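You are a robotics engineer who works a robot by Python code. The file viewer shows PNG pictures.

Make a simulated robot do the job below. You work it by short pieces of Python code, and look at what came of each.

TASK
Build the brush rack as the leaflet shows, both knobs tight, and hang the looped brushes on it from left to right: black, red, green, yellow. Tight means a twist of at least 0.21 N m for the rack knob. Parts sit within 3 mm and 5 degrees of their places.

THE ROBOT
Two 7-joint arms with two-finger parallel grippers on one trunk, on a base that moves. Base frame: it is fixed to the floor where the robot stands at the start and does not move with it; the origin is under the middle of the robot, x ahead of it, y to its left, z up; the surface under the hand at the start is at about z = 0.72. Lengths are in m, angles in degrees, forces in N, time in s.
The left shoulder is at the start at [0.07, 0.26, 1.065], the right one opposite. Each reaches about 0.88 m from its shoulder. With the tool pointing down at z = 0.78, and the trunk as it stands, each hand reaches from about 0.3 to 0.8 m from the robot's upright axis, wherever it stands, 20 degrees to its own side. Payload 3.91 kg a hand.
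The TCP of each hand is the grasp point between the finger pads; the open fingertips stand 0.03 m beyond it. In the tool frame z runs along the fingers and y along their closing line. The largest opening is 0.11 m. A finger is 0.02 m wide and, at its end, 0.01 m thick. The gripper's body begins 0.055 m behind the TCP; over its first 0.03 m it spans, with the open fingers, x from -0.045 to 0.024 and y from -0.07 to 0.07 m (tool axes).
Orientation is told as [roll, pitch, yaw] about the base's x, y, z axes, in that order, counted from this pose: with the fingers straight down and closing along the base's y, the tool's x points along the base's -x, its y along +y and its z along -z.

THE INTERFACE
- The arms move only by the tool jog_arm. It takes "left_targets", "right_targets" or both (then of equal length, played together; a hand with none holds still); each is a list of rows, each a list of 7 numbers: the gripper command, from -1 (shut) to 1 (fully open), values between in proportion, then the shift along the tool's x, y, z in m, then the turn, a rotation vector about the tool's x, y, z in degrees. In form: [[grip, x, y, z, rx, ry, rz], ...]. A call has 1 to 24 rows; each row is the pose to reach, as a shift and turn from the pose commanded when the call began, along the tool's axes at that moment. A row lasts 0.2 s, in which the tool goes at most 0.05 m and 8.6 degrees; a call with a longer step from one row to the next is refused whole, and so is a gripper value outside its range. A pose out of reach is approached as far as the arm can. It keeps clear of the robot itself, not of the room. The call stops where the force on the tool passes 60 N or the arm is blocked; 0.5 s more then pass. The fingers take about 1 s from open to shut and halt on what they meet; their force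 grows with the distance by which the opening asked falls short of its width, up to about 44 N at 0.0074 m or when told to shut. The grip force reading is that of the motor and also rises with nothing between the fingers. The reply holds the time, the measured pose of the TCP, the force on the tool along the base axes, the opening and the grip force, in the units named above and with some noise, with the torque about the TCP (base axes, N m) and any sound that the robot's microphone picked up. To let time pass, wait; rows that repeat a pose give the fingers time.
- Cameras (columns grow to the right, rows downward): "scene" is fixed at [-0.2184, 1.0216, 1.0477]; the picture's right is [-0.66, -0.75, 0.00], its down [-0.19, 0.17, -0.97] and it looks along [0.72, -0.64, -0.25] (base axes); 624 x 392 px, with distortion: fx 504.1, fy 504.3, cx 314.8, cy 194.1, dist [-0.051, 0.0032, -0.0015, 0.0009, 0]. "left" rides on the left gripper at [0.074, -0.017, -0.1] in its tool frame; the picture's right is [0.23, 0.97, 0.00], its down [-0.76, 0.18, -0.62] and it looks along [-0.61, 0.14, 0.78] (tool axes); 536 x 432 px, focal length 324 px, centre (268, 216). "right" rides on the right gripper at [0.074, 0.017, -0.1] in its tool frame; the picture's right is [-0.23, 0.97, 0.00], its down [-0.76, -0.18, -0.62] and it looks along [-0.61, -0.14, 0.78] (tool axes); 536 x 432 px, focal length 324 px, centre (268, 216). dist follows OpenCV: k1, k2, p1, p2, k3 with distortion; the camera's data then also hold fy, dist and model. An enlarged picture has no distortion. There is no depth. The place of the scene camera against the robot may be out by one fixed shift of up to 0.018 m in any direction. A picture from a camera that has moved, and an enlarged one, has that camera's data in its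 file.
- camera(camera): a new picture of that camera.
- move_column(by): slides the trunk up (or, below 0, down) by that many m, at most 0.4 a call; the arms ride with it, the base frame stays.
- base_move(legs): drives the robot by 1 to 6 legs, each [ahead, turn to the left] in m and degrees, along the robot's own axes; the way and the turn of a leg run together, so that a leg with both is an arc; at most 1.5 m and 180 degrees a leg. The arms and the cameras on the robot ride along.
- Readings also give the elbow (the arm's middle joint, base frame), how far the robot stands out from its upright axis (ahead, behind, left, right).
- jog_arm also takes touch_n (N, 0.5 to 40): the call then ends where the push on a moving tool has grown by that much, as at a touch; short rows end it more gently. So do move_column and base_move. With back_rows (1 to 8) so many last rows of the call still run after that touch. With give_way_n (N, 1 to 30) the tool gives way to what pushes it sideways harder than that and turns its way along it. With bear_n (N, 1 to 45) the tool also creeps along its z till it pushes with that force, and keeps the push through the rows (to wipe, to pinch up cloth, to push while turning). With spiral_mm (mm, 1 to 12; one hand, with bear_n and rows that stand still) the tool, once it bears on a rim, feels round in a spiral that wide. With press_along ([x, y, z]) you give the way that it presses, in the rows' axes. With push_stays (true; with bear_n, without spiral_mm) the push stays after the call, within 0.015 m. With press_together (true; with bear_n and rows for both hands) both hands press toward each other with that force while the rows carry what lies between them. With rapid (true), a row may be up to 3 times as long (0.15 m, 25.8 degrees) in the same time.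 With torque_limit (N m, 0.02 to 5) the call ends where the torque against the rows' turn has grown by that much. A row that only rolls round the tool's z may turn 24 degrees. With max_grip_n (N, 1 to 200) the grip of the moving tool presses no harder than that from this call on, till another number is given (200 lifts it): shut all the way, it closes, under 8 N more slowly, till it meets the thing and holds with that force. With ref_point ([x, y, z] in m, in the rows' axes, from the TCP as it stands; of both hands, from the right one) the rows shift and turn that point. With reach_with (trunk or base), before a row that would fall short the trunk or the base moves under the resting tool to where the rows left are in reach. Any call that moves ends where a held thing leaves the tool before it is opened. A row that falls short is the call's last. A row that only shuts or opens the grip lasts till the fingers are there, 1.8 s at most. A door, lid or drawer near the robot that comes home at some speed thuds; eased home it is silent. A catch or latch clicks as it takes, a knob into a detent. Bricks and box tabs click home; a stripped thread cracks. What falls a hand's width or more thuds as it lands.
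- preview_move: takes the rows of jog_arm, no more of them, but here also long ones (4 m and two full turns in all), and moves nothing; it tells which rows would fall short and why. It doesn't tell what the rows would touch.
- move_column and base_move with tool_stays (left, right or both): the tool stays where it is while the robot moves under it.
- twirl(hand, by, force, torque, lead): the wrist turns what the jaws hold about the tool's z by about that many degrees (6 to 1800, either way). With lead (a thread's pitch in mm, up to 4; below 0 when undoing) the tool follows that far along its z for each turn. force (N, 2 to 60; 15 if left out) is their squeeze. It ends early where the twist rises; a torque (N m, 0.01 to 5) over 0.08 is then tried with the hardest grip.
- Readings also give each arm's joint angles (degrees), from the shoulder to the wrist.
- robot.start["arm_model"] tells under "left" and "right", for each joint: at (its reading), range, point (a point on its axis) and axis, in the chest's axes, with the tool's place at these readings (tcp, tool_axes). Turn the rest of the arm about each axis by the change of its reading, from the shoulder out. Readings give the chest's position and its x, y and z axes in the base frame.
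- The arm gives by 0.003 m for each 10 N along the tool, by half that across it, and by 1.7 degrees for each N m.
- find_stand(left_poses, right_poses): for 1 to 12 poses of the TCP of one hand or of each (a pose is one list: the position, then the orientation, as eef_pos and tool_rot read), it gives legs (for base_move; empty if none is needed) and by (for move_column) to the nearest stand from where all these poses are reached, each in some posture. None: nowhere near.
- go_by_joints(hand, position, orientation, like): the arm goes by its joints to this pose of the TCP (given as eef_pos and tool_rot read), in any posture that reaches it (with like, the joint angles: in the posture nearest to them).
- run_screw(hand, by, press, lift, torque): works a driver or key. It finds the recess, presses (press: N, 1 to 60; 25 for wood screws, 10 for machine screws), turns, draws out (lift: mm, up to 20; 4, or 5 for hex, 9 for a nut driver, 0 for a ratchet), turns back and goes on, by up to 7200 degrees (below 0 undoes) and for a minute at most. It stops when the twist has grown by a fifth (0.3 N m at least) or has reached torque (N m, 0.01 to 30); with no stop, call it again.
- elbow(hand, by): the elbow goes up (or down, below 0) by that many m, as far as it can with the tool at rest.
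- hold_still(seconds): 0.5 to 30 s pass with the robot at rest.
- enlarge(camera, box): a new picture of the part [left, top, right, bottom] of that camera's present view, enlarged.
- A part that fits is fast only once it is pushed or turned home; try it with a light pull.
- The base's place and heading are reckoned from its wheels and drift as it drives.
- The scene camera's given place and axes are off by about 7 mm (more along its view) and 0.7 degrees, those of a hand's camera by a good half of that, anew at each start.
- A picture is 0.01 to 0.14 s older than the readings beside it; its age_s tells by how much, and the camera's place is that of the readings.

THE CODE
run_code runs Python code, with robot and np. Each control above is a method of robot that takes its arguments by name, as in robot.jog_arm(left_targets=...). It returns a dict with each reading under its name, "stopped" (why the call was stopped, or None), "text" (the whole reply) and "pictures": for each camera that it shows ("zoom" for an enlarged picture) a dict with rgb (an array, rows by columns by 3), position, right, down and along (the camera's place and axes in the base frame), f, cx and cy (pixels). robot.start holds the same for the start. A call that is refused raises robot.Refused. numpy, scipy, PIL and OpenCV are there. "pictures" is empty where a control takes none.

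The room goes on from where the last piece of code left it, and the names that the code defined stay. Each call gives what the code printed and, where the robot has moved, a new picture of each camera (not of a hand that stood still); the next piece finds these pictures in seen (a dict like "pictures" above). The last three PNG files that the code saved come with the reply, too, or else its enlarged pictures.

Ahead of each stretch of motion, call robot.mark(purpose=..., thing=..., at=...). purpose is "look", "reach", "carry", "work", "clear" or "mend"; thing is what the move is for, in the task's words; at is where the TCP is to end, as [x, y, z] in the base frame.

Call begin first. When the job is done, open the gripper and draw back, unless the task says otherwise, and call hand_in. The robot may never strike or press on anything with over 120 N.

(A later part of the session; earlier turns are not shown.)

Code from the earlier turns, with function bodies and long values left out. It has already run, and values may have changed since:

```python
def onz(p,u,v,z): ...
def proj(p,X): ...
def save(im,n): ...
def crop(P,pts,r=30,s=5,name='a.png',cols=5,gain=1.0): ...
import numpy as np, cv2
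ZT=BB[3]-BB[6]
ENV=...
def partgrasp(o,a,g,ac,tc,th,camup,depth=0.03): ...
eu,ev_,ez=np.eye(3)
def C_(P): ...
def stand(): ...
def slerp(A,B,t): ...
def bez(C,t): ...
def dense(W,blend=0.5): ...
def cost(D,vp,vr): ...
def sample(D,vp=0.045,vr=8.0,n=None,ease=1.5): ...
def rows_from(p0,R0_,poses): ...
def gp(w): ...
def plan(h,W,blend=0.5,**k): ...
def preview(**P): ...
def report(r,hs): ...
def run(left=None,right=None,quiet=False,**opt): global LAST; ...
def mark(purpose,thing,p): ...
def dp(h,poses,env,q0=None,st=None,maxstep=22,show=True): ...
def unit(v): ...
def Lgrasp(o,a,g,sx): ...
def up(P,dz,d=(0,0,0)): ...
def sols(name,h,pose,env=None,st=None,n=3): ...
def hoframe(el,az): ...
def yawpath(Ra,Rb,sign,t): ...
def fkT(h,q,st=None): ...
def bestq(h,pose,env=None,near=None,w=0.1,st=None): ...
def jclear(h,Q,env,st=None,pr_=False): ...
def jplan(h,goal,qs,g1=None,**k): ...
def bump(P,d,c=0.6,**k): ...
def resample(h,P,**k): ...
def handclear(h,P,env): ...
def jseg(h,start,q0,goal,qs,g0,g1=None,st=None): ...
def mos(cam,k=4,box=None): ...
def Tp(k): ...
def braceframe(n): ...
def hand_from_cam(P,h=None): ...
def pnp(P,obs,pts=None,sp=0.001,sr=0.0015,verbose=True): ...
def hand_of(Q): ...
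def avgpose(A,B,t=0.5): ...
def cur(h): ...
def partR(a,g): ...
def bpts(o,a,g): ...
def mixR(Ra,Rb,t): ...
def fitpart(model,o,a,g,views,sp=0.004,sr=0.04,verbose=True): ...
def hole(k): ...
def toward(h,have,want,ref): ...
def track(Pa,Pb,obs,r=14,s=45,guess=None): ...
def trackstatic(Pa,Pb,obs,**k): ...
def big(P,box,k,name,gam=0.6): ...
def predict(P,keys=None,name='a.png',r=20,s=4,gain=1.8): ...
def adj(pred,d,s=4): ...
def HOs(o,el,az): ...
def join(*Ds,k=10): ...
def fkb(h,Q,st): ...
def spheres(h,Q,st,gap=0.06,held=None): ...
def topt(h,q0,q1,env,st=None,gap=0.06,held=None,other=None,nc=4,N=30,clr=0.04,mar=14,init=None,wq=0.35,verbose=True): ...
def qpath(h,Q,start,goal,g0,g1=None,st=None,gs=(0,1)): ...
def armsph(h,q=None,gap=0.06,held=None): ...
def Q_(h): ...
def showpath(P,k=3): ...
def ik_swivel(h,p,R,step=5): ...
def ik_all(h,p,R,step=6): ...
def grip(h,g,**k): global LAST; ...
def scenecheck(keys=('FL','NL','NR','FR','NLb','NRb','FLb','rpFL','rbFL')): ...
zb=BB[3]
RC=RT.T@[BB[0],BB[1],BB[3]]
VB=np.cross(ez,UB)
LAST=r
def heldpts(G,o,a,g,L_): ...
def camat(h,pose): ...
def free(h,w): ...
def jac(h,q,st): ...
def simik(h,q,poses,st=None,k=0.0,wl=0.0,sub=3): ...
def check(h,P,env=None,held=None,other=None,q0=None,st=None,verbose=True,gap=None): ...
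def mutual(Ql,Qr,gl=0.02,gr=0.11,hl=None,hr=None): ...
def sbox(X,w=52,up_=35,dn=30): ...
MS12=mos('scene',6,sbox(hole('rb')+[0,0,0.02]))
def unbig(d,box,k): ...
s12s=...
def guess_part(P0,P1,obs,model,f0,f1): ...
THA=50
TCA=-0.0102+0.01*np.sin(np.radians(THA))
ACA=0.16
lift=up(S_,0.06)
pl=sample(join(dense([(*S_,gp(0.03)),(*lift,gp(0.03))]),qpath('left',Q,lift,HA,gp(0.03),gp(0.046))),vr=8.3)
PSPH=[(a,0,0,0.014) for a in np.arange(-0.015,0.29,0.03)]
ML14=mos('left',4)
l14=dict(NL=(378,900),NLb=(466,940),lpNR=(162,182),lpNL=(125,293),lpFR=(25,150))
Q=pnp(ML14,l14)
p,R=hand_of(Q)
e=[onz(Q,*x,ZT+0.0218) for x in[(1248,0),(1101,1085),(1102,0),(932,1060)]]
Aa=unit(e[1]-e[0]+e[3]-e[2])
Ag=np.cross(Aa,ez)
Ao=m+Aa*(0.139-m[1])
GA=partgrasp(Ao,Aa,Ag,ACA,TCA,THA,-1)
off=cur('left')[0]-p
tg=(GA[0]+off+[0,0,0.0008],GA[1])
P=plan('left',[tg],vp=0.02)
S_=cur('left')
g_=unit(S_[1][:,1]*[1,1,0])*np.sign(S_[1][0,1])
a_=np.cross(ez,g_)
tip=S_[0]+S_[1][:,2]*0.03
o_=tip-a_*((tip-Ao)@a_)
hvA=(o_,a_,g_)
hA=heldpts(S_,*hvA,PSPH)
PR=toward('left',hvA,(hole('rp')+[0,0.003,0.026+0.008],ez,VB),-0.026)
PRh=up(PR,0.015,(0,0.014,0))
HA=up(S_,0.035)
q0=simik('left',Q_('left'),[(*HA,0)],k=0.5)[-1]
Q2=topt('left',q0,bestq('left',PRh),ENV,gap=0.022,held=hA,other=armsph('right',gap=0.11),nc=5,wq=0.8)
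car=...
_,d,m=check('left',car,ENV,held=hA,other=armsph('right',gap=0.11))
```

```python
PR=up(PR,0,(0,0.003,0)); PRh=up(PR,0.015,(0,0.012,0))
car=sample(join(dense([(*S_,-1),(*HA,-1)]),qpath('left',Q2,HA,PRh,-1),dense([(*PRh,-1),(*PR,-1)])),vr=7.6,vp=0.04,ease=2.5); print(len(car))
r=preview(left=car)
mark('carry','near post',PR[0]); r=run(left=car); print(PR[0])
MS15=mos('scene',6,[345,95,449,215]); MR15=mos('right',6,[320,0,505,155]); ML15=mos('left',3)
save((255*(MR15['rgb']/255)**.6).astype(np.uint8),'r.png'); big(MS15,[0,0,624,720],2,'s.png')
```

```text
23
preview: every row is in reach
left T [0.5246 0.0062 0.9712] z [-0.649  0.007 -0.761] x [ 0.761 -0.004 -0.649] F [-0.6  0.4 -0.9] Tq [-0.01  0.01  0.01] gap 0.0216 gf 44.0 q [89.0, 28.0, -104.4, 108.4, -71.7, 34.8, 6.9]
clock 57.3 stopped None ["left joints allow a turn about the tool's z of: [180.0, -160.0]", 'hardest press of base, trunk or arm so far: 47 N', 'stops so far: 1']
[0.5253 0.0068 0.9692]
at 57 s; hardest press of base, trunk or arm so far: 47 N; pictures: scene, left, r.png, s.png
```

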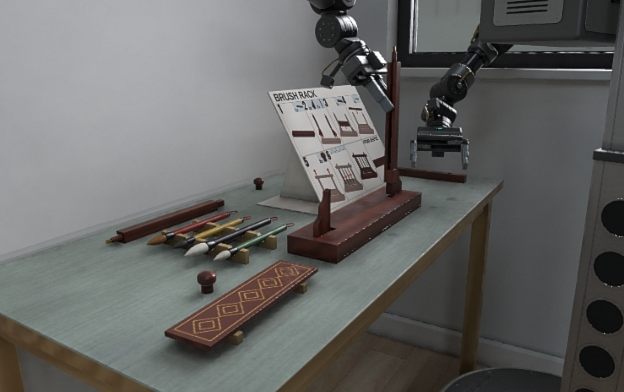

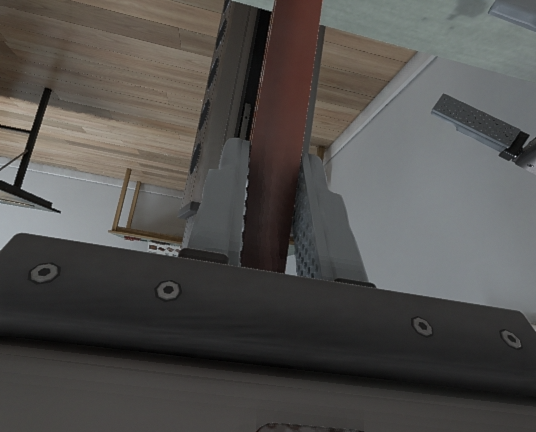

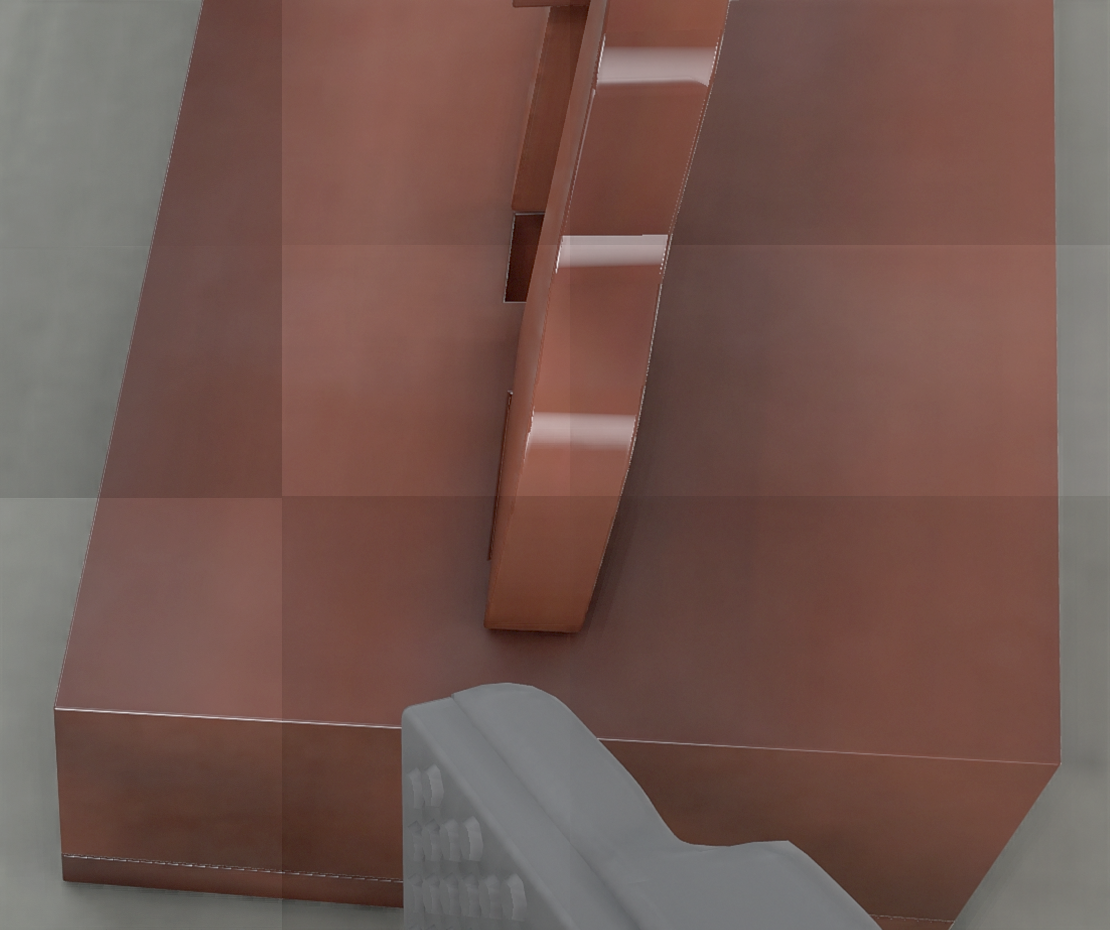

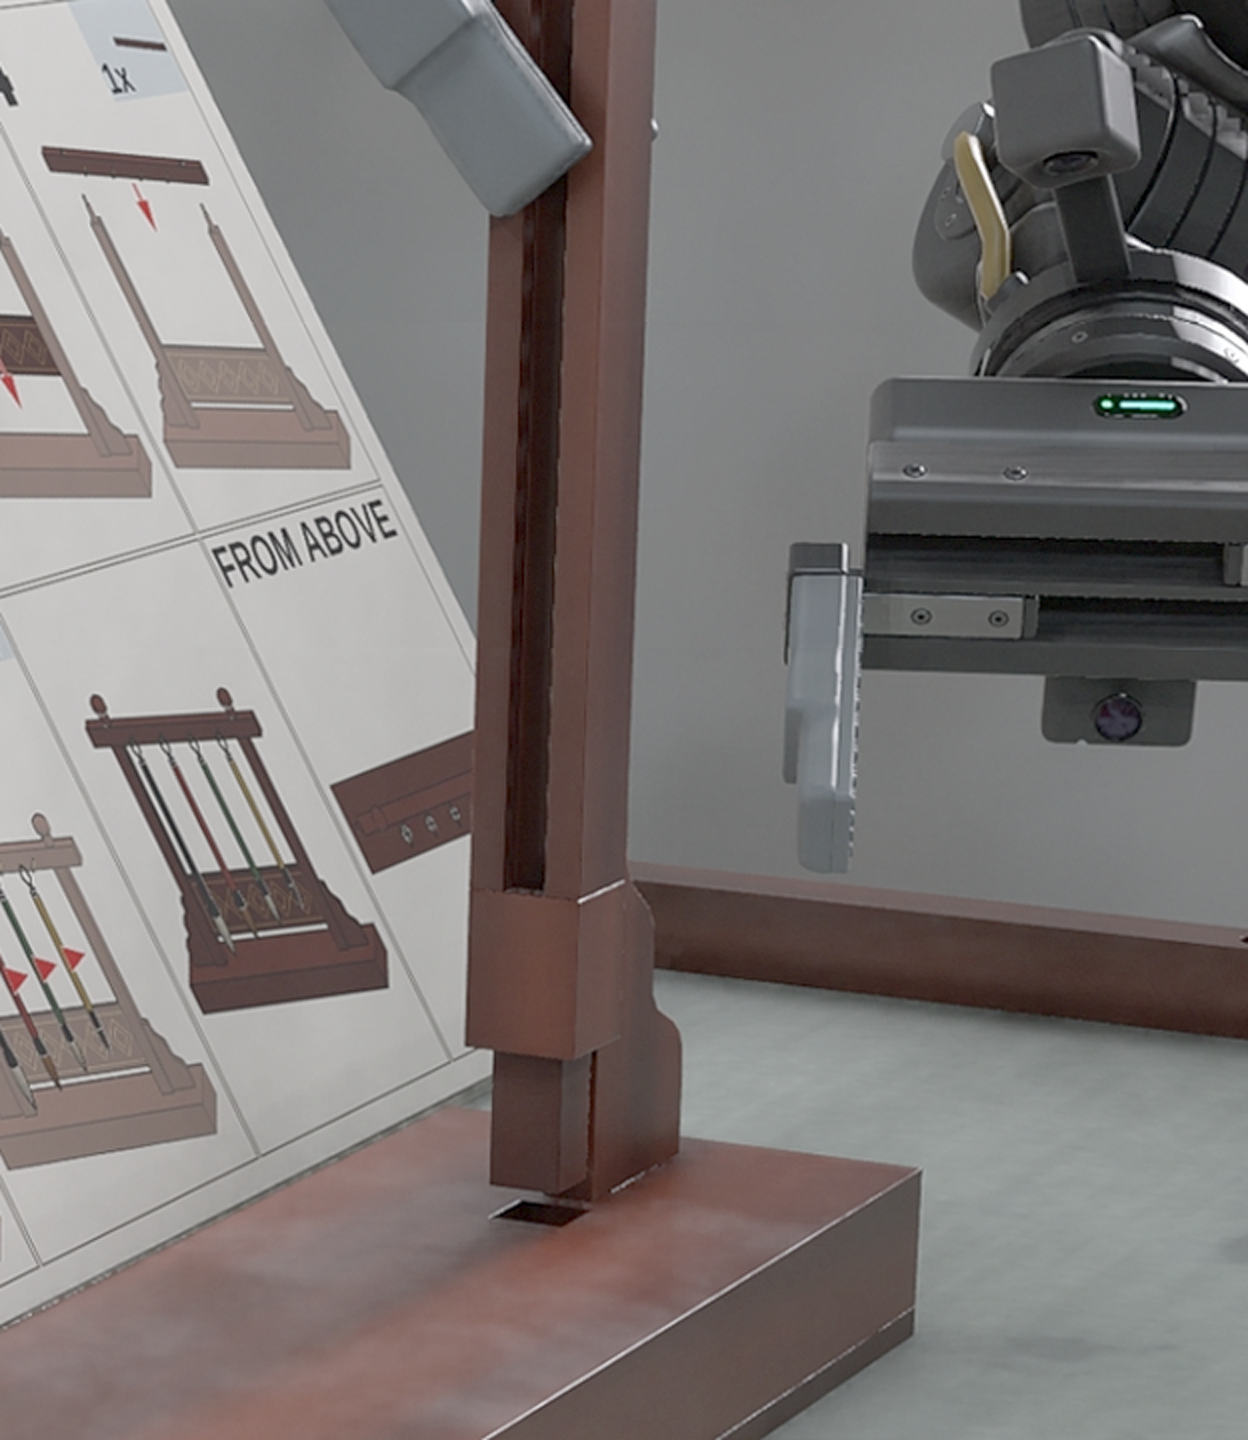

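```python
MS15t=mos('scene',6,[345,35,449,100]); big(MS15t,[220,40,380,240],4,'s.png')
w=0.0109;tw=0.0068
PM={}
for sg_,gs_ in(('i',1),('o',-1)):
    for st_,ts_ in(('p',1),('m',-1)):
        PM['sh'+sg_+st_]=(0,gs_*w,ts_*w); PM['te'+sg_+st_]=(-0.026,gs_*tw,ts_*tw); PM['top'+sg_+st_]=(0.26,gs_*w,ts_*w)
PM['stud']=(0.292,0,0)
s15p=unbig(dict(ship=(466,1046),shim=(575,1060),shom=(620,1039),teip=(490,1185),teim=(559,1192),teom=(586,1178)),[0,0],2)
Qs=C_(MS15); s15s={k:tuple(np.array(s12s[k])+proj(Qs,Tp(k))-proj(C_(MS12),Tp(k))) for k in('rpFL','rpNL','rpNR','rpFR')}
r15s=dict(NR=(54,708),NRb=(63,881),FR=(1060,765),rpNL=(513,213),rpNR=(503,302)); r15p=dict(teom=(512,211),shom=(513,7))
crop(MS15,list(s15p.values())+list(s15s.values()),r=10,s=8,name='a.png',cols=5,gain=1.8)
crop(MR15,list(r15p.values())+list(r15s.values()),r=16,s=5,name='b.png',cols=7,gain=1.8)
```

```text
at 57 s; hardest press of base, trunk or arm so far: 47 N; pictures: s.png, a.png, b.png
```

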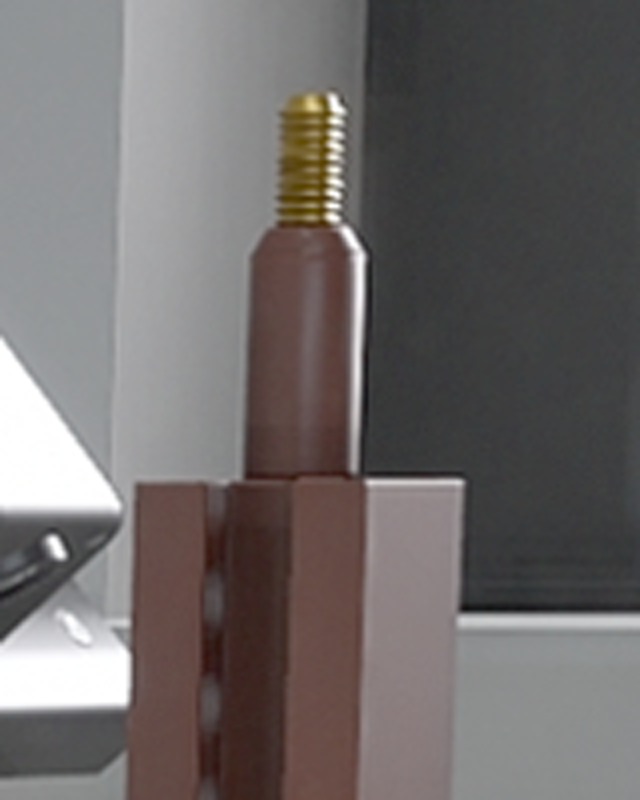

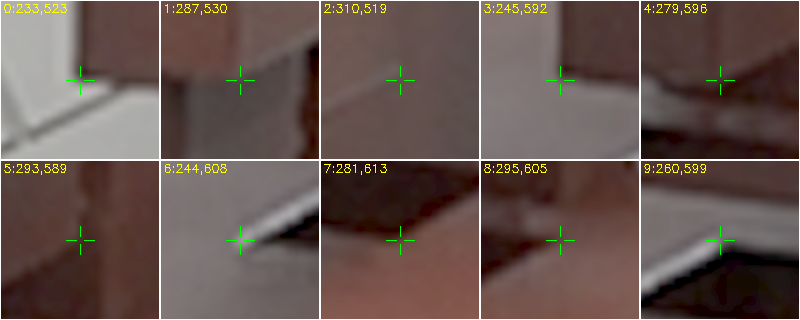

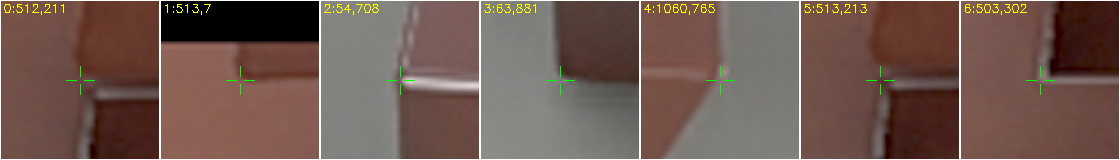

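```python
def carried(S0_,f,S1_): dR=S1_[1]@S0_[1].T; return (S1_[0]+dR@(f[0]-S0_[0]),dR@f[1],dR@f[2])
t_=unbig(dict(topip=(134,483),topim=(363,479),topom=(466,479)),[220,40],4); s15p.update({k:(v[0],v[1]-360) for k,v in t_.items()})
s15p.update(ship=(232.5,522.5),shom=(310,517.5),teip=(244.6,592.3),teim=(279,596.3),teom=(293,588.7)); r15p.update(teom=(511,211),shom=(512,7)); r15s['rpNL']=(513.3,213.7)
pri=carried(S_,hvA,cur('left')); print(pri)
have=fitpart(PM,*pri,[(MS15,s15s,s15p),(MR15,r15s,r15p)],sr=np.array([0.003,0.03,0.004])); print(have)
wantA=(hole('rp')+[0,0,0.026+0.0015],ez,VB); tg=toward('left',have,wantA,-0.026)
```

```text
(array([0.5063, 0.0069, 0.7897]), array([ 0.0042, -0.0027,  1.    ]), array([0.0054, 1.    , 0.0027]))
scene shift [ 0.1 -0.1 -0.1] {'rpFL': 0.4, 'rpNL': 0.6, 'rpNR': 0.4, 'rpFR': 0.2, 'ship': 1.3, 'shim': 0.7, 'shom': 1.5, 'teip': 1.7, 'teim': 1.1, 'teom': 1.3, 'topip': 0.4, 'topim': 0.8, 'topom': 0.8}
right shift [ 0.5  1.2 -0.4] {'NR': 0.7, 'NRb': 0.4, 'FR': 0.7, 'rpNL': 1.4, 'rpNR': 0.8, 'teom': 4.3, 'shom': 3.7}
sd mm/mrad [0.12 0.3  0.15 2.91 1.84 3.71]
(array([0.5065, 0.0059, 0.7877]), array([ 0.0062, -0.0014,  1.    ]), array([0.006 , 1.    , 0.0014]))
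turn deg [-0.08 -0.35  0.29] ref shift mm [ 1.4  -5.11 -6.58]
at 57 s; hardest press of base, trunk or arm so far: 47 N; pictures: none, as the robot has not moved
```

```python
for k in PM:
    if k.startswith('te'): PM[k]=(-0.025,*PM[k][1:])
have=fitpart(PM,*pri,[(MS15,s15s,s15p),(MR15,r15s,r15p)],sr=np.array([0.003,0.03,0.004])); print(have)
wantA=(hole('rp')+[0,0.0003,0.025+0.0018],ez,VB); tg=toward('left',have,wantA,-0.025)
mark('carry','near post',tg[0]); P=plan('left',[tg],vp=0.004,ease=1.5); p0=cur('left')[0]; r=run(left=P+[P[-1]]); print(tg[0],(cur('left')[0]-p0)*1000)
def look_post(name,sb,rb,sp,rp,rs,f0,f1,model,cam2='right'):
    MS=mos('scene',6,sb); MR=mos(cam2,6,rb)
    gs=guess_part(name[0],MS,sp,model,f0,f1); gr=guess_part(name[1],MR,rp,model,f0,f1)
    crop(MS,list(gs.values()),r=10,s=8,name='a.png',cols=6,gain=1.8); crop(MR,list(gr.values())+list(rs.values()),r=20,s=4,name='b.png',cols=6,gain=1.8); print(list(gs),list(gr),list(rs))
    return MS,MR,gs,gr
sp={k:s15p[k] for k in('ship','shim','teip','teim','teom')}; rs_={k:r15s[k] for k in('NR','FR','rpNL','rpNR')}
MS16,MR16,gs,gr=look_post((MS15,MR15),[345,95,449,215],[320,0,505,155],sp,r15p,rs_,have,wantA,PM)
big(MR16,[440,180,620,340],5,'r.png')
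```

```text
scene shift [ 0.4 -0.6 -0.3] {'rpFL': 0.3, 'rpNL': 0.6, 'rpNR': 0.4, 'rpFR': 0.2, 'ship': 1.8, 'shim': 1.3, 'shom': 2.1, 'teip': 3.6, 'teim': 3.1, 'teom': 3.3, 'topip': 0.3, 'topim': 0.8, 'topom': 0.8}
right shift [ 0.5  1.2 -0.4] {'NR': 0.6, 'NRb': 0.4, 'FR': 0.7, 'rpNL': 1.4, 'rpNR': 0.8, 'teom': 11.4, 'shom': 4.8}
sd mm/mrad [0.14 0.41 0.21 2.9  1.88 3.73]
(array([0.5065, 0.0061, 0.7875]), array([ 0.0066, -0.002 ,  1.    ]), array([0.0057, 1.    , 0.002 ]))
turn deg [-0.11 -0.38  0.28] ref shift mm [ 1.47 -4.98 -7.08]
left T [0.525  0.0031 0.9634] z [-0.64  -0.001 -0.768] x [ 0.768  0.    -0.64 ] F [-0.2 -0.3 -0.9] Tq [-0.01  0.03  0.03] gap 0.0216 gf 44.1 q [88.5, 27.8, -104.9, 108.2, -70.7, 33.5, 7.4]
clock 58.5 stopped None ["left joints allow a turn about the tool's z of: [180.0, -160.0]", 'hardest press of base, trunk or arm so far: 47 N', 'stops so far: 1']
[0.5247 0.0018 0.9642] [ 0.4019 -3.1475 -7.8185]
['ship', 'shim', 'teip', 'teim', 'teom'] ['teom', 'shom'] ['NR', 'FR', 'rpNL', 'rpNR']
at 59 s; hardest press of base, trunk or arm so far: 47 N; pictures: scene, left, a.png, b.png, r.png
```

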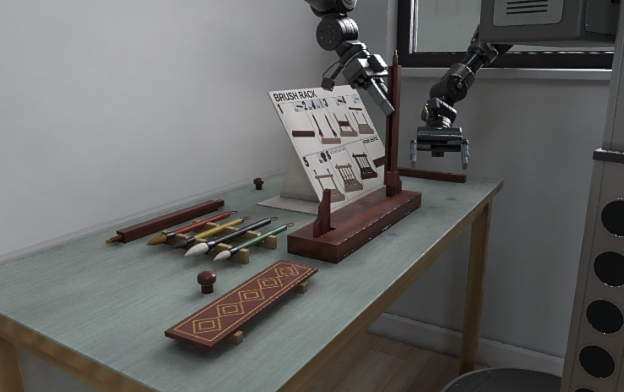

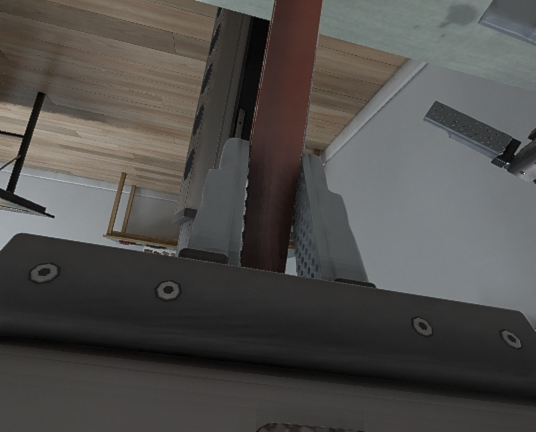

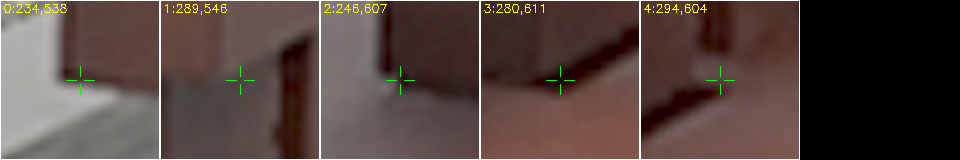

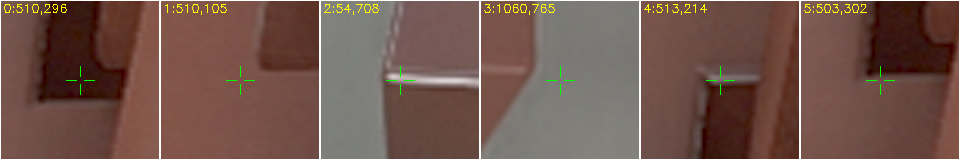

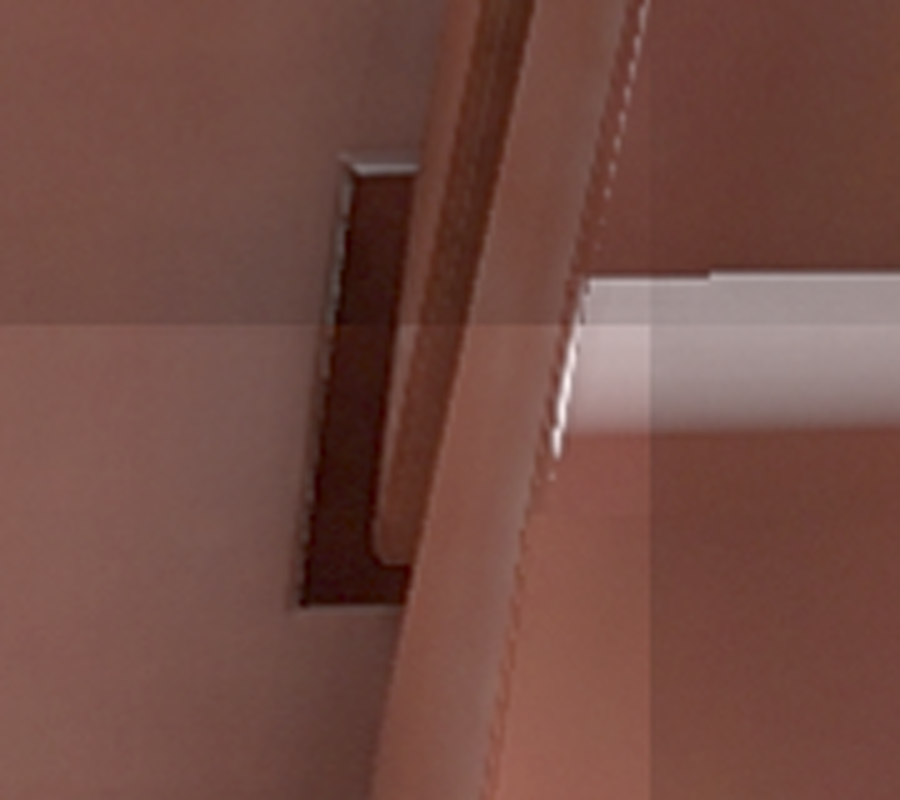

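```python
for k in PM:
    if k.startswith('te'): PM[k]=(-0.027,*PM[k][1:])
h0=fitpart(PM,*pri,[(MS15,s15s,s15p),(MR15,r15s,r15p)],sr=np.array([0.003,0.03,0.004]))
s16p=adj(gs,dict(ship=(-22,1),shim=(-21,2),teip=(-22,-2),teim=(-20,0)),8)
r16p=adj(gr,dict(teom=(13,-11),shom=(17,-9)),4); r16s=adj(rs_,dict(NR=(-14,-4),FR=(-24,-8),rpNL=(-20,-7),rpNR=(-16,-3)),4)
pri2=carried(S_,hvA,cur('left'))
have=fitpart(PM,*pri2,[(MS16,s15s,s16p),(MR16,r16s,r16p)],sr=np.array([0.003,0.004,0.004])); print(pri2,have)
tg=toward('left',have,(hole('rp')+[0,0,0.027],ez,VB),-0.027)
```

```text
scene shift [-0.5  1.3  0.4] {'rpFL': 0.4, 'rpNL': 0.6, 'rpNR': 0.4, 'rpFR': 0.2, 'ship': 0.2, 'shim': 0.4, 'shom': 0.4, 'teip': 0.3, 'teim': 0.3, 'teom': 0.1, 'topip': 0.6, 'topim': 0.8, 'topom': 0.8}
right shift [ 0.6  1.2 -0.2] {'NR': 0.5, 'NRb': 0.3, 'FR': 0.9, 'rpNL': 1.4, 'rpNR': 0.8, 'teom': 0.3, 'shom': 0.2}
sd mm/mrad [0.1  0.2  0.12 2.7  1.77 3.68]
scene shift [0.1 0.  0. ] {'rpFL': 0.3, 'rpNL': 0.6, 'rpNR': 0.3, 'rpFR': 0.2, 'ship': 0.1, 'shim': 0.5, 'teip': 0.3, 'teim': 0.5}
right shift [ 1.   1.1 -0.1] {'NR': 0.9, 'FR': 1.1, 'rpNL': 1.5, 'rpNR': 0.2, 'teom': 0.6, 'shom': 0.7}
sd mm/mrad [0.12 0.21 0.13 2.78 3.25 3.83]
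(array([0.5088, 0.0029, 0.7816]), array([-0.0074,  0.0007,  1.    ]), array([-0.0029,  1.    , -0.0008])) (array([0.5086, 0.0014, 0.781 ]), array([-0.0054,  0.0013,  1.    ]), array([-0.0037,  1.    , -0.0013]))
turn deg [ 0.08  0.31 -0.26] ref shift mm [-1.01 -0.52 -0.38]
at 59 s; hardest press of base, trunk or arm so far: 47 N; pictures: none, as the robot has not moved
```

```python
p,R=cur('left'); b=(p+[-0.0010,-0.0005,0.0003],R); r=run(left=[(*b,-1)]*2)
f1=(have[0]+[-0.001,-0.0005,0.0003],have[1],have[2])
MS17,MR17,gs,gr=look_post((MS16,MR16),[345,95,449,215],[320,0,505,155],s16p,r16p,r16s,have,f1,PM)
big(MR17,[440,180,620,340],5,'r.png')
```

```text
left T [0.5238 0.0015 0.9645] z [-0.641 -0.001 -0.768] x [ 0.768 -0.001 -0.641] F [-0.1 -0.7 -1.4] Tq [ 0.01 -0.04 -0.02] gap 0.0216 gf 44.2 q [88.5, 27.8, -104.8, 108.4, -70.7, 33.5, 7.6]
clock 59.0 stopped None ["left joints allow a turn about the tool's z of: [180.0, -160.0]", 'hardest press of base, trunk or arm so far: 47 N', 'stops so far: 1']
['ship', 'shim', 'teip', 'teim'] ['teom', 'shom'] ['NR', 'FR', 'rpNL', 'rpNR']
at 59 s; hardest press of base, trunk or arm so far: 47 N; pictures: scene, a.png, b.png, r.png
```

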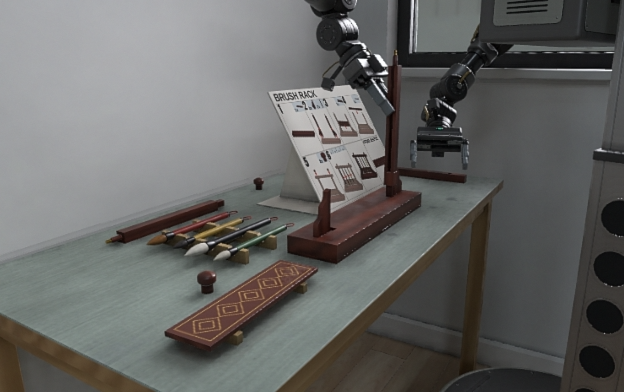

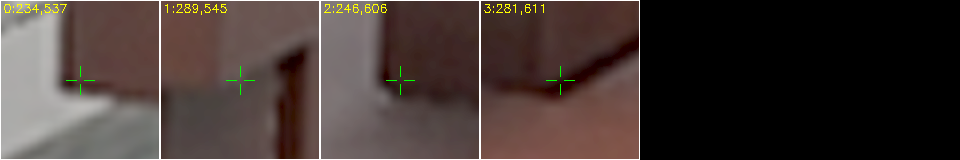

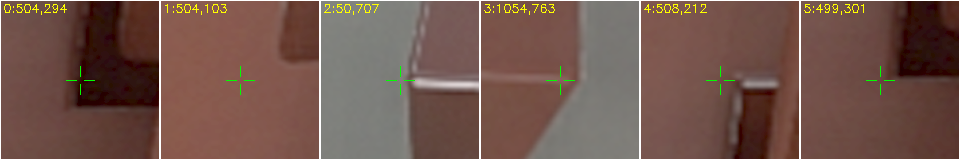

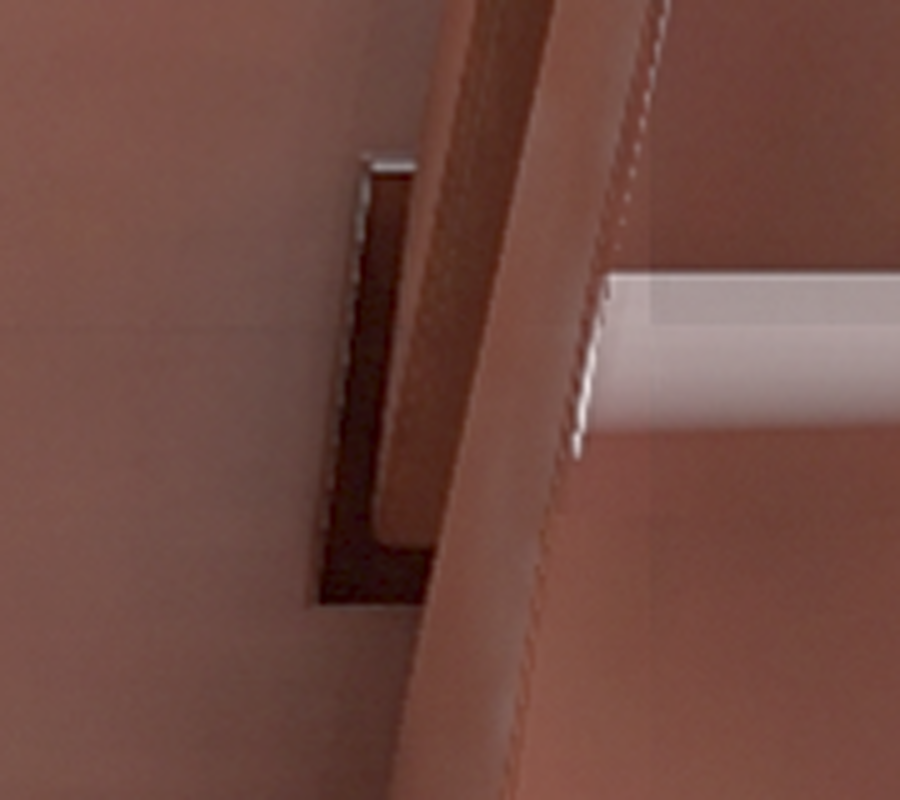

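```python
s17p=adj(gs,dict(ship=(-20,10),shim=(-20,9),teip=(-20,8),teim=(-18,10)),8)
r17p=adj(gr,dict(teom=(37,-16),shom=(38,-17)),4); r17s=adj(r16s,dict(NR=(11,1),FR=(21,0),rpNL=(15,0),rpNR=(15,-1)),4)
pri2=carried(S_,hvA,cur('left'))
have=fitpart(PM,*pri2,[(MS17,s15s,s17p),(MR17,r17s,r17p)],sr=np.array([0.003,0.004,0.004])); print(pri2,have)
tg=toward('left',have,(hole('rp')+[0,0,0.027],ez,VB),-0.027); print(LAST['chest position'],LAST['chest axes'])
```

```text
scene shift [0.1 0.  0. ] {'rpFL': 0.3, 'rpNL': 0.6, 'rpNR': 0.3, 'rpFR': 0.2, 'ship': 0.2, 'shim': 0.4, 'teip': 0.4, 'teim': 0.7}
right shift [ 1.1  0.8 -0.2] {'NR': 0.7, 'FR': 0.7, 'rpNL': 1.4, 'rpNR': 0.2, 'teom': 0.3, 'shom': 0.4}
sd mm/mrad [0.11 0.2  0.13 2.77 3.18 3.82]
(array([0.5075, 0.0013, 0.7827]), array([-0.0067,  0.0014,  1.    ]), array([-0.0026,  1.    , -0.0014])) (array([0.5082, 0.0018, 0.7809]), array([-0.0055,  0.0018,  1.    ]), array([-0.0033,  1.    , -0.0018]))
turn deg [ 0.1   0.31 -0.24] ref shift mm [-0.56 -0.96 -0.37]
[0.1442, 0.0003, 1.2643] [[1.0, 0.006, -0.0004], [-0.006, 1.0, 0.0], [0.0004, 0.0, 1.0]]
at 59 s; hardest press of base, trunk or arm so far: 47 N; pictures: none, as the robot has not moved
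```

```python
p,R=cur('left'); b=(p+[-0.0005,-0.0009,0],R)
mark('work','near post',up(b,-0.0274)[0])
P=[(*up(b,dz),-1) for dz in(0.0005,0.0003,-0.001,-0.003,-0.006,-0.010,-0.015,-0.02,-0.024,-0.027,-0.029,-0.031)]
r=run(left=P,touch_n=5); print((cur('left')[0]-p)*1000)
MR18=mos('right',6,[320,0,505,155]); big(MR18,[440,180,620,340],5,'r.png'); MS18=mos('scene',6,[345,95,449,215]); big(MS18,[200,500,340,640],6,'s.png')
```

```text
left T [0.522  0.0004 0.937 ] z [-0.642  0.002 -0.767] x [ 0.767  0.    -0.642] F [-0.3  1.4  0.8] Tq [ 0.18 -0.13 -0.04] gap 0.0216 gf 44.3 q [85.7, 26.6, -106.3, 105.5, -70.0, 31.3, 5.3]
clock 62.0 stopped stopped in row 12 (left hand): the force on the tool changed by as much as was asked; the commanded pose now lies on the row's line, as far along as the tool got ["left joints allow a turn about the tool's z of: [180.0, -170.0]", 'hardest press of base, trunk or arm so far: 47 N', 'stops so far: 1', "stopped in row 12 (left hand): the force on the tool changed by as much as was asked; the commanded pose now lies on the row's line, as far along as the tool got"]
[ -1.7817  -1.1482 -27.447 ]
at 62 s; hardest press of base, trunk or arm so far: 47 N; pictures: scene, left, r.png, s.png
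```

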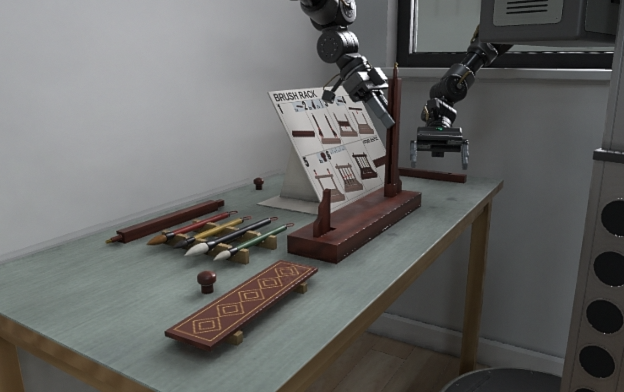

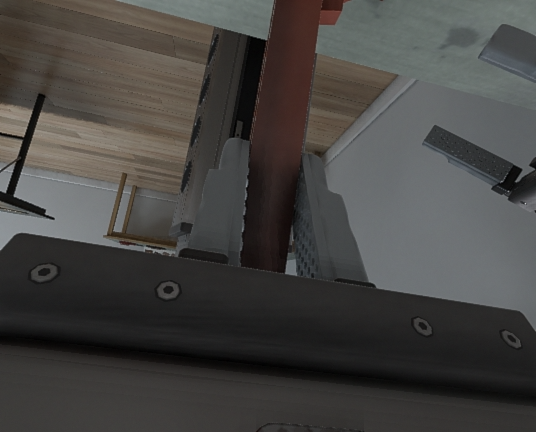

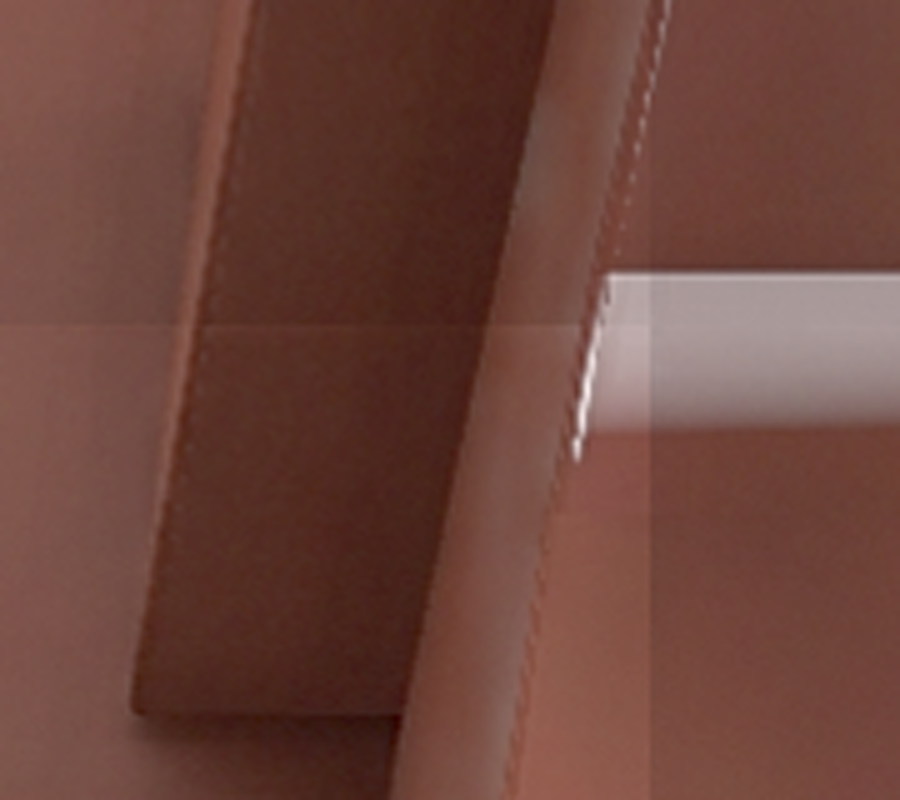

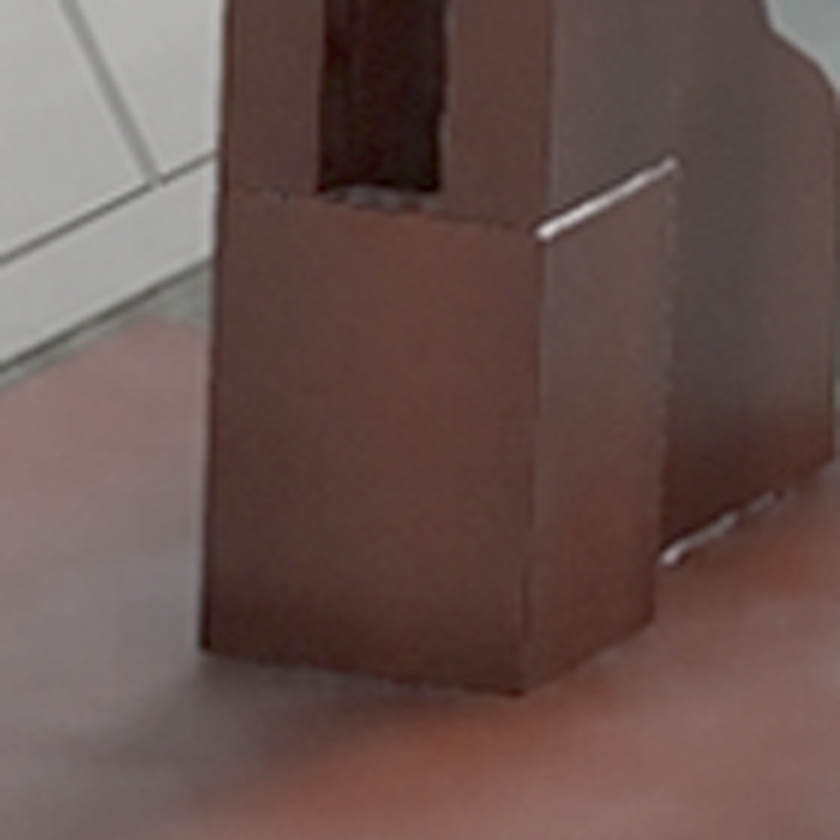

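```python
ENV['postR']=([RC[0],RC[1]-0.135,zb+0.146],[0.011,0.011,0.147],None)
Ba=unit((Tp('BtF')-Tp('BshF'))*[1,1,0]); Bg=np.cross(Ba,ez); Bo=(Tp('BtN')+Tp('BtF'))/2-Ba*0.26; Bo[2]=ZT+0.0109; print(Ba,Bo)
ENV['postB']=([Bo[0],0.333,ZT+0.011],[0.012,0.162,0.011],None)
for th in(-15,0,10,20):
  for ac in(0.105,):
    tc=-0.0102+0.01*abs(np.sin(np.radians(th)))
    sols('B %d'%th,'left',partgrasp(Bo,Ba,Bg,ac,tc,th,-1)); sols(' B up','left',up(partgrasp(Bo,Ba,Bg,ac,tc,th,-1),0.05)); sols('  postL','left',partgrasp(hole('lp'),ez,-VB,ac,tc,th,-1)); sols('  postL up','left',partgrasp(hole('lp')+[0,0,0.04],ez,-VB,ac,tc,th,-1))
```

```text
[-0.003  1.     0.   ] [0.857  0.2    0.7308]
B -15            hand 0.052 [40, 20, 0, 40, 0, -82, 93] 25 | [71, 15, 136, 27, 40, 35, -47] 11 | 
 B up            hand 0.052 [43, 26, 2, 42, -46, -87, 133] 27 | [77, 9, 122, 40, 50, 25, -43] 25 | [40, 18, -2, 48, 31, -91, 65] 24 | 
  postL          hand -0.003 [-42, 21, -21, 102, 58, 36, 30] 24 | 
  postL up       hand 0.037 [-44, 26, -23, 111, 60, 31, 26] 22 | 
B 0              hand 0.052 [42, 19, 20, 36, 2, -81, 77] 21 | [69, 27, -141, 22, -37, 41, -139] 6 | 
 B up            hand 0.052 [42, 23, 23, 42, -38, -89, 113] 26 | [44, 16, 17, 42, 38, -89, 45] 26 | [77, 34, -127, 34, -52, 28, -150] 19 | 
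  postL          hand 0.032 [-45, 31, -28, 115, 61, 15, 23] 21 | [142, 141, 136, 114, 76, 12, 26] 6 | 
  postL up       hand 0.072 [-47, 36, -31, 124, 64, 12, 19] 19 | [139, 138, 136, 124, 76, 11, 20] 8 | 
B 10             hand 0.052 [45, 20, 32, 29, 1, -80, 69] 14 | [68, 31, -142, 21, -24, 50, -133] 5 | 
 B up            hand 0.052 [46, 17, 29, 40, 30, -91, 45] 24 | [45, 25, 32, 34, -42, -87, 109] 19 | [76, 37, -131, 34, -43, 39, -147] 16 | 
  postL          hand 0.058 [-46, 38, -34, 124, 64, 2, 19] 20 | [139, 137, 136, 124, 73, 1, 20] 10 | 
  postL up       hand 0.097 [-55, 29, -16, 133, 48, 0, 14] 11 | [136, 135, 137, 133, 75, 0, 14] 9 | 
B 20 none
 B up            hand 0.052 [46, 20, 42, 37, 0, -93, 65] 22 | [74, 39, -133, 29, -31, 52, -143] 14 | 
  postL          hand 0.083 [-43, 45, -41, 132, 70, -11, 16] 12 | [139, 133, 135, 132, 73, -11, 16] 11 | [-53, -1, 19, 132, -2, -11, 15] 8 | 
  postL up       hand 0.108 [-55, 1, 20, 139, -1, -17, 18] 5 | [-47, 45, -37, 141, 70, -13, 9] 3 | [133, 135, 143, 141, 70, -13, 9] 3 |
at 62 s; hardest press of base, trunk or arm so far: 47 N; pictures: none, as the robot has not moved
```

```python
ACB=0.105; GB=partgrasp(Bo,Ba,Bg,ACB,-0.0098,0,-1); HB=up(GB,0.035)
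S_=cur('left'); back=(S_[0]-S_[1][:,2]*0.042,S_[1]); q0=simik('left',Q_('left'),[(*back,0)],k=0.5)[-1]
oth=armsph('right',gap=0.11); E_={k:v for k,v in ENV.items() if k!='postB'}
hB=heldpts(GB,Bo,Ba,Bg,PSPH)
PL=partgrasp(hole('lp')+[0,-0.005,0.027+0.008],ez,-VB,ACB,-0.0098,0,-1); PLh=up(PL,0.015,(0,-0.014,0))
cands={}
for nm,near in(('down',[42,20,20,40,0,-85,77]),('up',[75,32,-132,30,-47,32,-146])):
    qB=bestq('left',HB,near=np.array(near),w=1); print(nm,qB.round())
    Q=topt('left',q0,qB,ENV,gap=0.05,other=oth,nc=5,wq=0.6)
    pl=sample(join(dense([(*S_,gp(0.046)),(*back,gp(0.046))]),qpath('left',Q,back,HB,gp(0.046))),vr=8.3); showpath(pl)
    Qs_,_,_=check('left',pl+[(*GB,gp(0.046))],other=oth); print(Qs_[::3].round())
    preview(left=pl+[(*GB,0)]); cands[nm]=(pl,Qs_)
```

```text
down [ 40.  19.  21.  46.  -2. -90.  81.]
topt cost 33.1  min clr(mid) 0.039  margin 12  len 0.69 rot 273
[0.531 0.    0.948] z [-0.64  0.   -0.77] x [ 0.77  0.   -0.64] -0.16
[0.583 0.01  1.002] z [-0.58 -0.24 -0.78] x [ 0.73  0.25 -0.63] -0.16
[0.641 0.02  1.035] z [-0.44 -0.49 -0.75] x [ 0.56  0.51 -0.65] -0.16
[0.71  0.038 1.054] z [-0.23 -0.66 -0.72] x [ 0.28  0.66 -0.7 ] -0.16
[0.777 0.064 1.051] z [ 0.01 -0.73 -0.69] x [-0.05  0.68 -0.73] -0.16
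[0.835 0.095 1.024] z [ 0.25 -0.69 -0.68] x [-0.38  0.57 -0.73] -0.16
[0.877 0.127 0.977] z [ 0.45 -0.56 -0.7 ] x [-0.64  0.35 -0.69] -0.16
[0.9   0.16  0.922] z [ 0.55 -0.37 -0.75] x [-0.79  0.04 -0.61] -0.16
[0.905 0.196 0.874] z [ 0.55 -0.15 -0.82] x [-0.82 -0.29 -0.5 ] -0.16
[0.902 0.234 0.846] z [ 0.45  0.03 -0.89] x [-0.7  -0.61 -0.38] -0.16
[0.89  0.265 0.828] z [ 0.26  0.1  -0.96] x [-0.47 -0.85 -0.22] -0.16
[0.869 0.292 0.803] z [ 0.07  0.04 -1.  ] x [-0.15 -0.99 -0.05] -0.16
[0.857 0.305 0.786] z [ 0. -0. -1.] x [ 0. -1. -0.] -0.16
check left rows 37 end q [ 56.  29.  -6.   6. -41. -58. 122.] margin 2 (j4)
   arm [143, 175, 189, 198, 206, 213, 218, 211, 205, 199, 194, 190, 186, 183, 180, 178, 177, 175, 174, 174, 166, 155, 145, 137, 131, 127, 127, 129, 125, 115, 105, 97, 92, 91, 108, 114, 132]
   hand [29, 39, 40, 43, 47, 52, 57, 64, 72, 80, 85, 89, 91, 87, 79, 71, 63, 58, 54, 53, 48, 43, 41, 40, 41, 45, 51, 54, 48, 45, 42, 40, 41, 44, 50, 52, 52]
   fing [7, 16, 24, 35, 48, 64, 83, 72, 55, 45, 45, 48, 40, 40, 45, 56, 69, 74, 64, 56, 52, 50, 50, 51, 47, 44, 42, 41, 42, 45, 49, 42, 35, 26, 19, 17, 0]
   other [134, 160, 169, 180, 195, 213, 234, 258, 274, 290, 307, 325, 344, 363, 381, 397, 410, 423, 426, 417, 408, 400, 393, 388, 386, 386, 390, 396, 404, 415, 426, 438, 433, 422, 421, 423, 415]
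[[  88.   27. -107.  105.  -70.   33.    5.]
 [  92.   37. -102.  106.  -66.   36.   18.]
 [  92.   47.  -97.  104.  -60.   34.   34.]
 [  90.   53.  -92.   99.  -55.   31.   49.]
 [  86.   57.  -88.   94.  -49.   23.   64.]
 [  79.   58.  -84.   90.  -42.   13.   79.]
 [  72.   57.  -82.   86.  -37.   -0.   95.]
 [  66.   55.  -80.   81.  -36.  -13.  111.]
 [  62.   51.  -76.   75.  -41.  -24.  129.]
 [  60.   46.  -70.   64.  -53.  -30.  147.]
 [  60.   40.  -61.   47.  -65.  -31.  159.]
 [  64.   32.  -51.   15.  -68.  -29.  157.]
 [  56.   29.   -6.    6.  -41.  -58.  122.]]
preview: left hand would fall short: row 16 (row 16: the arm is stretched; short by 0.017 m and 275.0 degrees; another posture of the arm reaches the last pose; with reach_with the robot looks for a place from which the rows are in reach)
up [  75.   32. -131.   32.  -48.   31. -147.]
topt cost 9.7  min clr(mid) 0.039  margin 12  len 0.52 rot 105
[0.531 0.    0.948] z [-0.64  0.   -0.77] x [ 0.77 -0.   -0.64] -0.16
[0.602 0.036 1.003] z [-0.51 -0.12 -0.85] x [ 0.85 -0.24 -0.47] -0.16
[0.664 0.129 0.974] z [-0.44 -0.13 -0.89] x [ 0.76 -0.58 -0.29] -0.16
[0.741 0.205 0.918] z [-0.33 -0.07 -0.94] x [ 0.55 -0.83 -0.13] -0.16
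[0.813 0.266 0.842] z [-0.17 -0.02 -0.99] x [ 0.25 -0.97 -0.02] -0.16
[0.857 0.305 0.786] z [-0.  0. -1.] x [ 0. -1.  0.] -0.16
[0.857 0.305 0.786] z [-0.  0. -1.] x [ 0. -1.  0.] -0.16
check left rows 17 end q [  69.   27. -141.   22.  -38.   41. -139.] margin 6 (j3)
   arm [142, 175, 199, 214, 205, 196, 188, 176, 157, 138, 122, 111, 104, 101, 102, 103, 97]
   hand [29, 39, 43, 45, 41, 40, 43, 45, 40, 41, 58, 86, 84, 68, 56, 52, 52]
   fing [7, 17, 34, 56, 81, 67, 47, 47, 39, 55, 84, 82, 63, 42, 22, 17, 0]
   other [134, 161, 179, 209, 241, 264, 287, 313, 340, 367, 394, 423, 446, 449, 439, 434, 405]
[[  88.   26. -107.  105.  -70.   33.    5.]
 [  99.   35. -109.  105.  -69.   34.  -15.]
 [ 102.   42. -121.   96.  -69.   34.  -56.]
 [  98.   40. -131.   76.  -66.   32.  -94.]
 [  88.   35. -136.   53.  -55.   32. -124.]
 [  77.   33. -138.   36.  -43.   33. -141.]]
preview: every row is in reach
at 62 s; hardest press of base, trunk or arm so far: 47 N; pictures: scene
```

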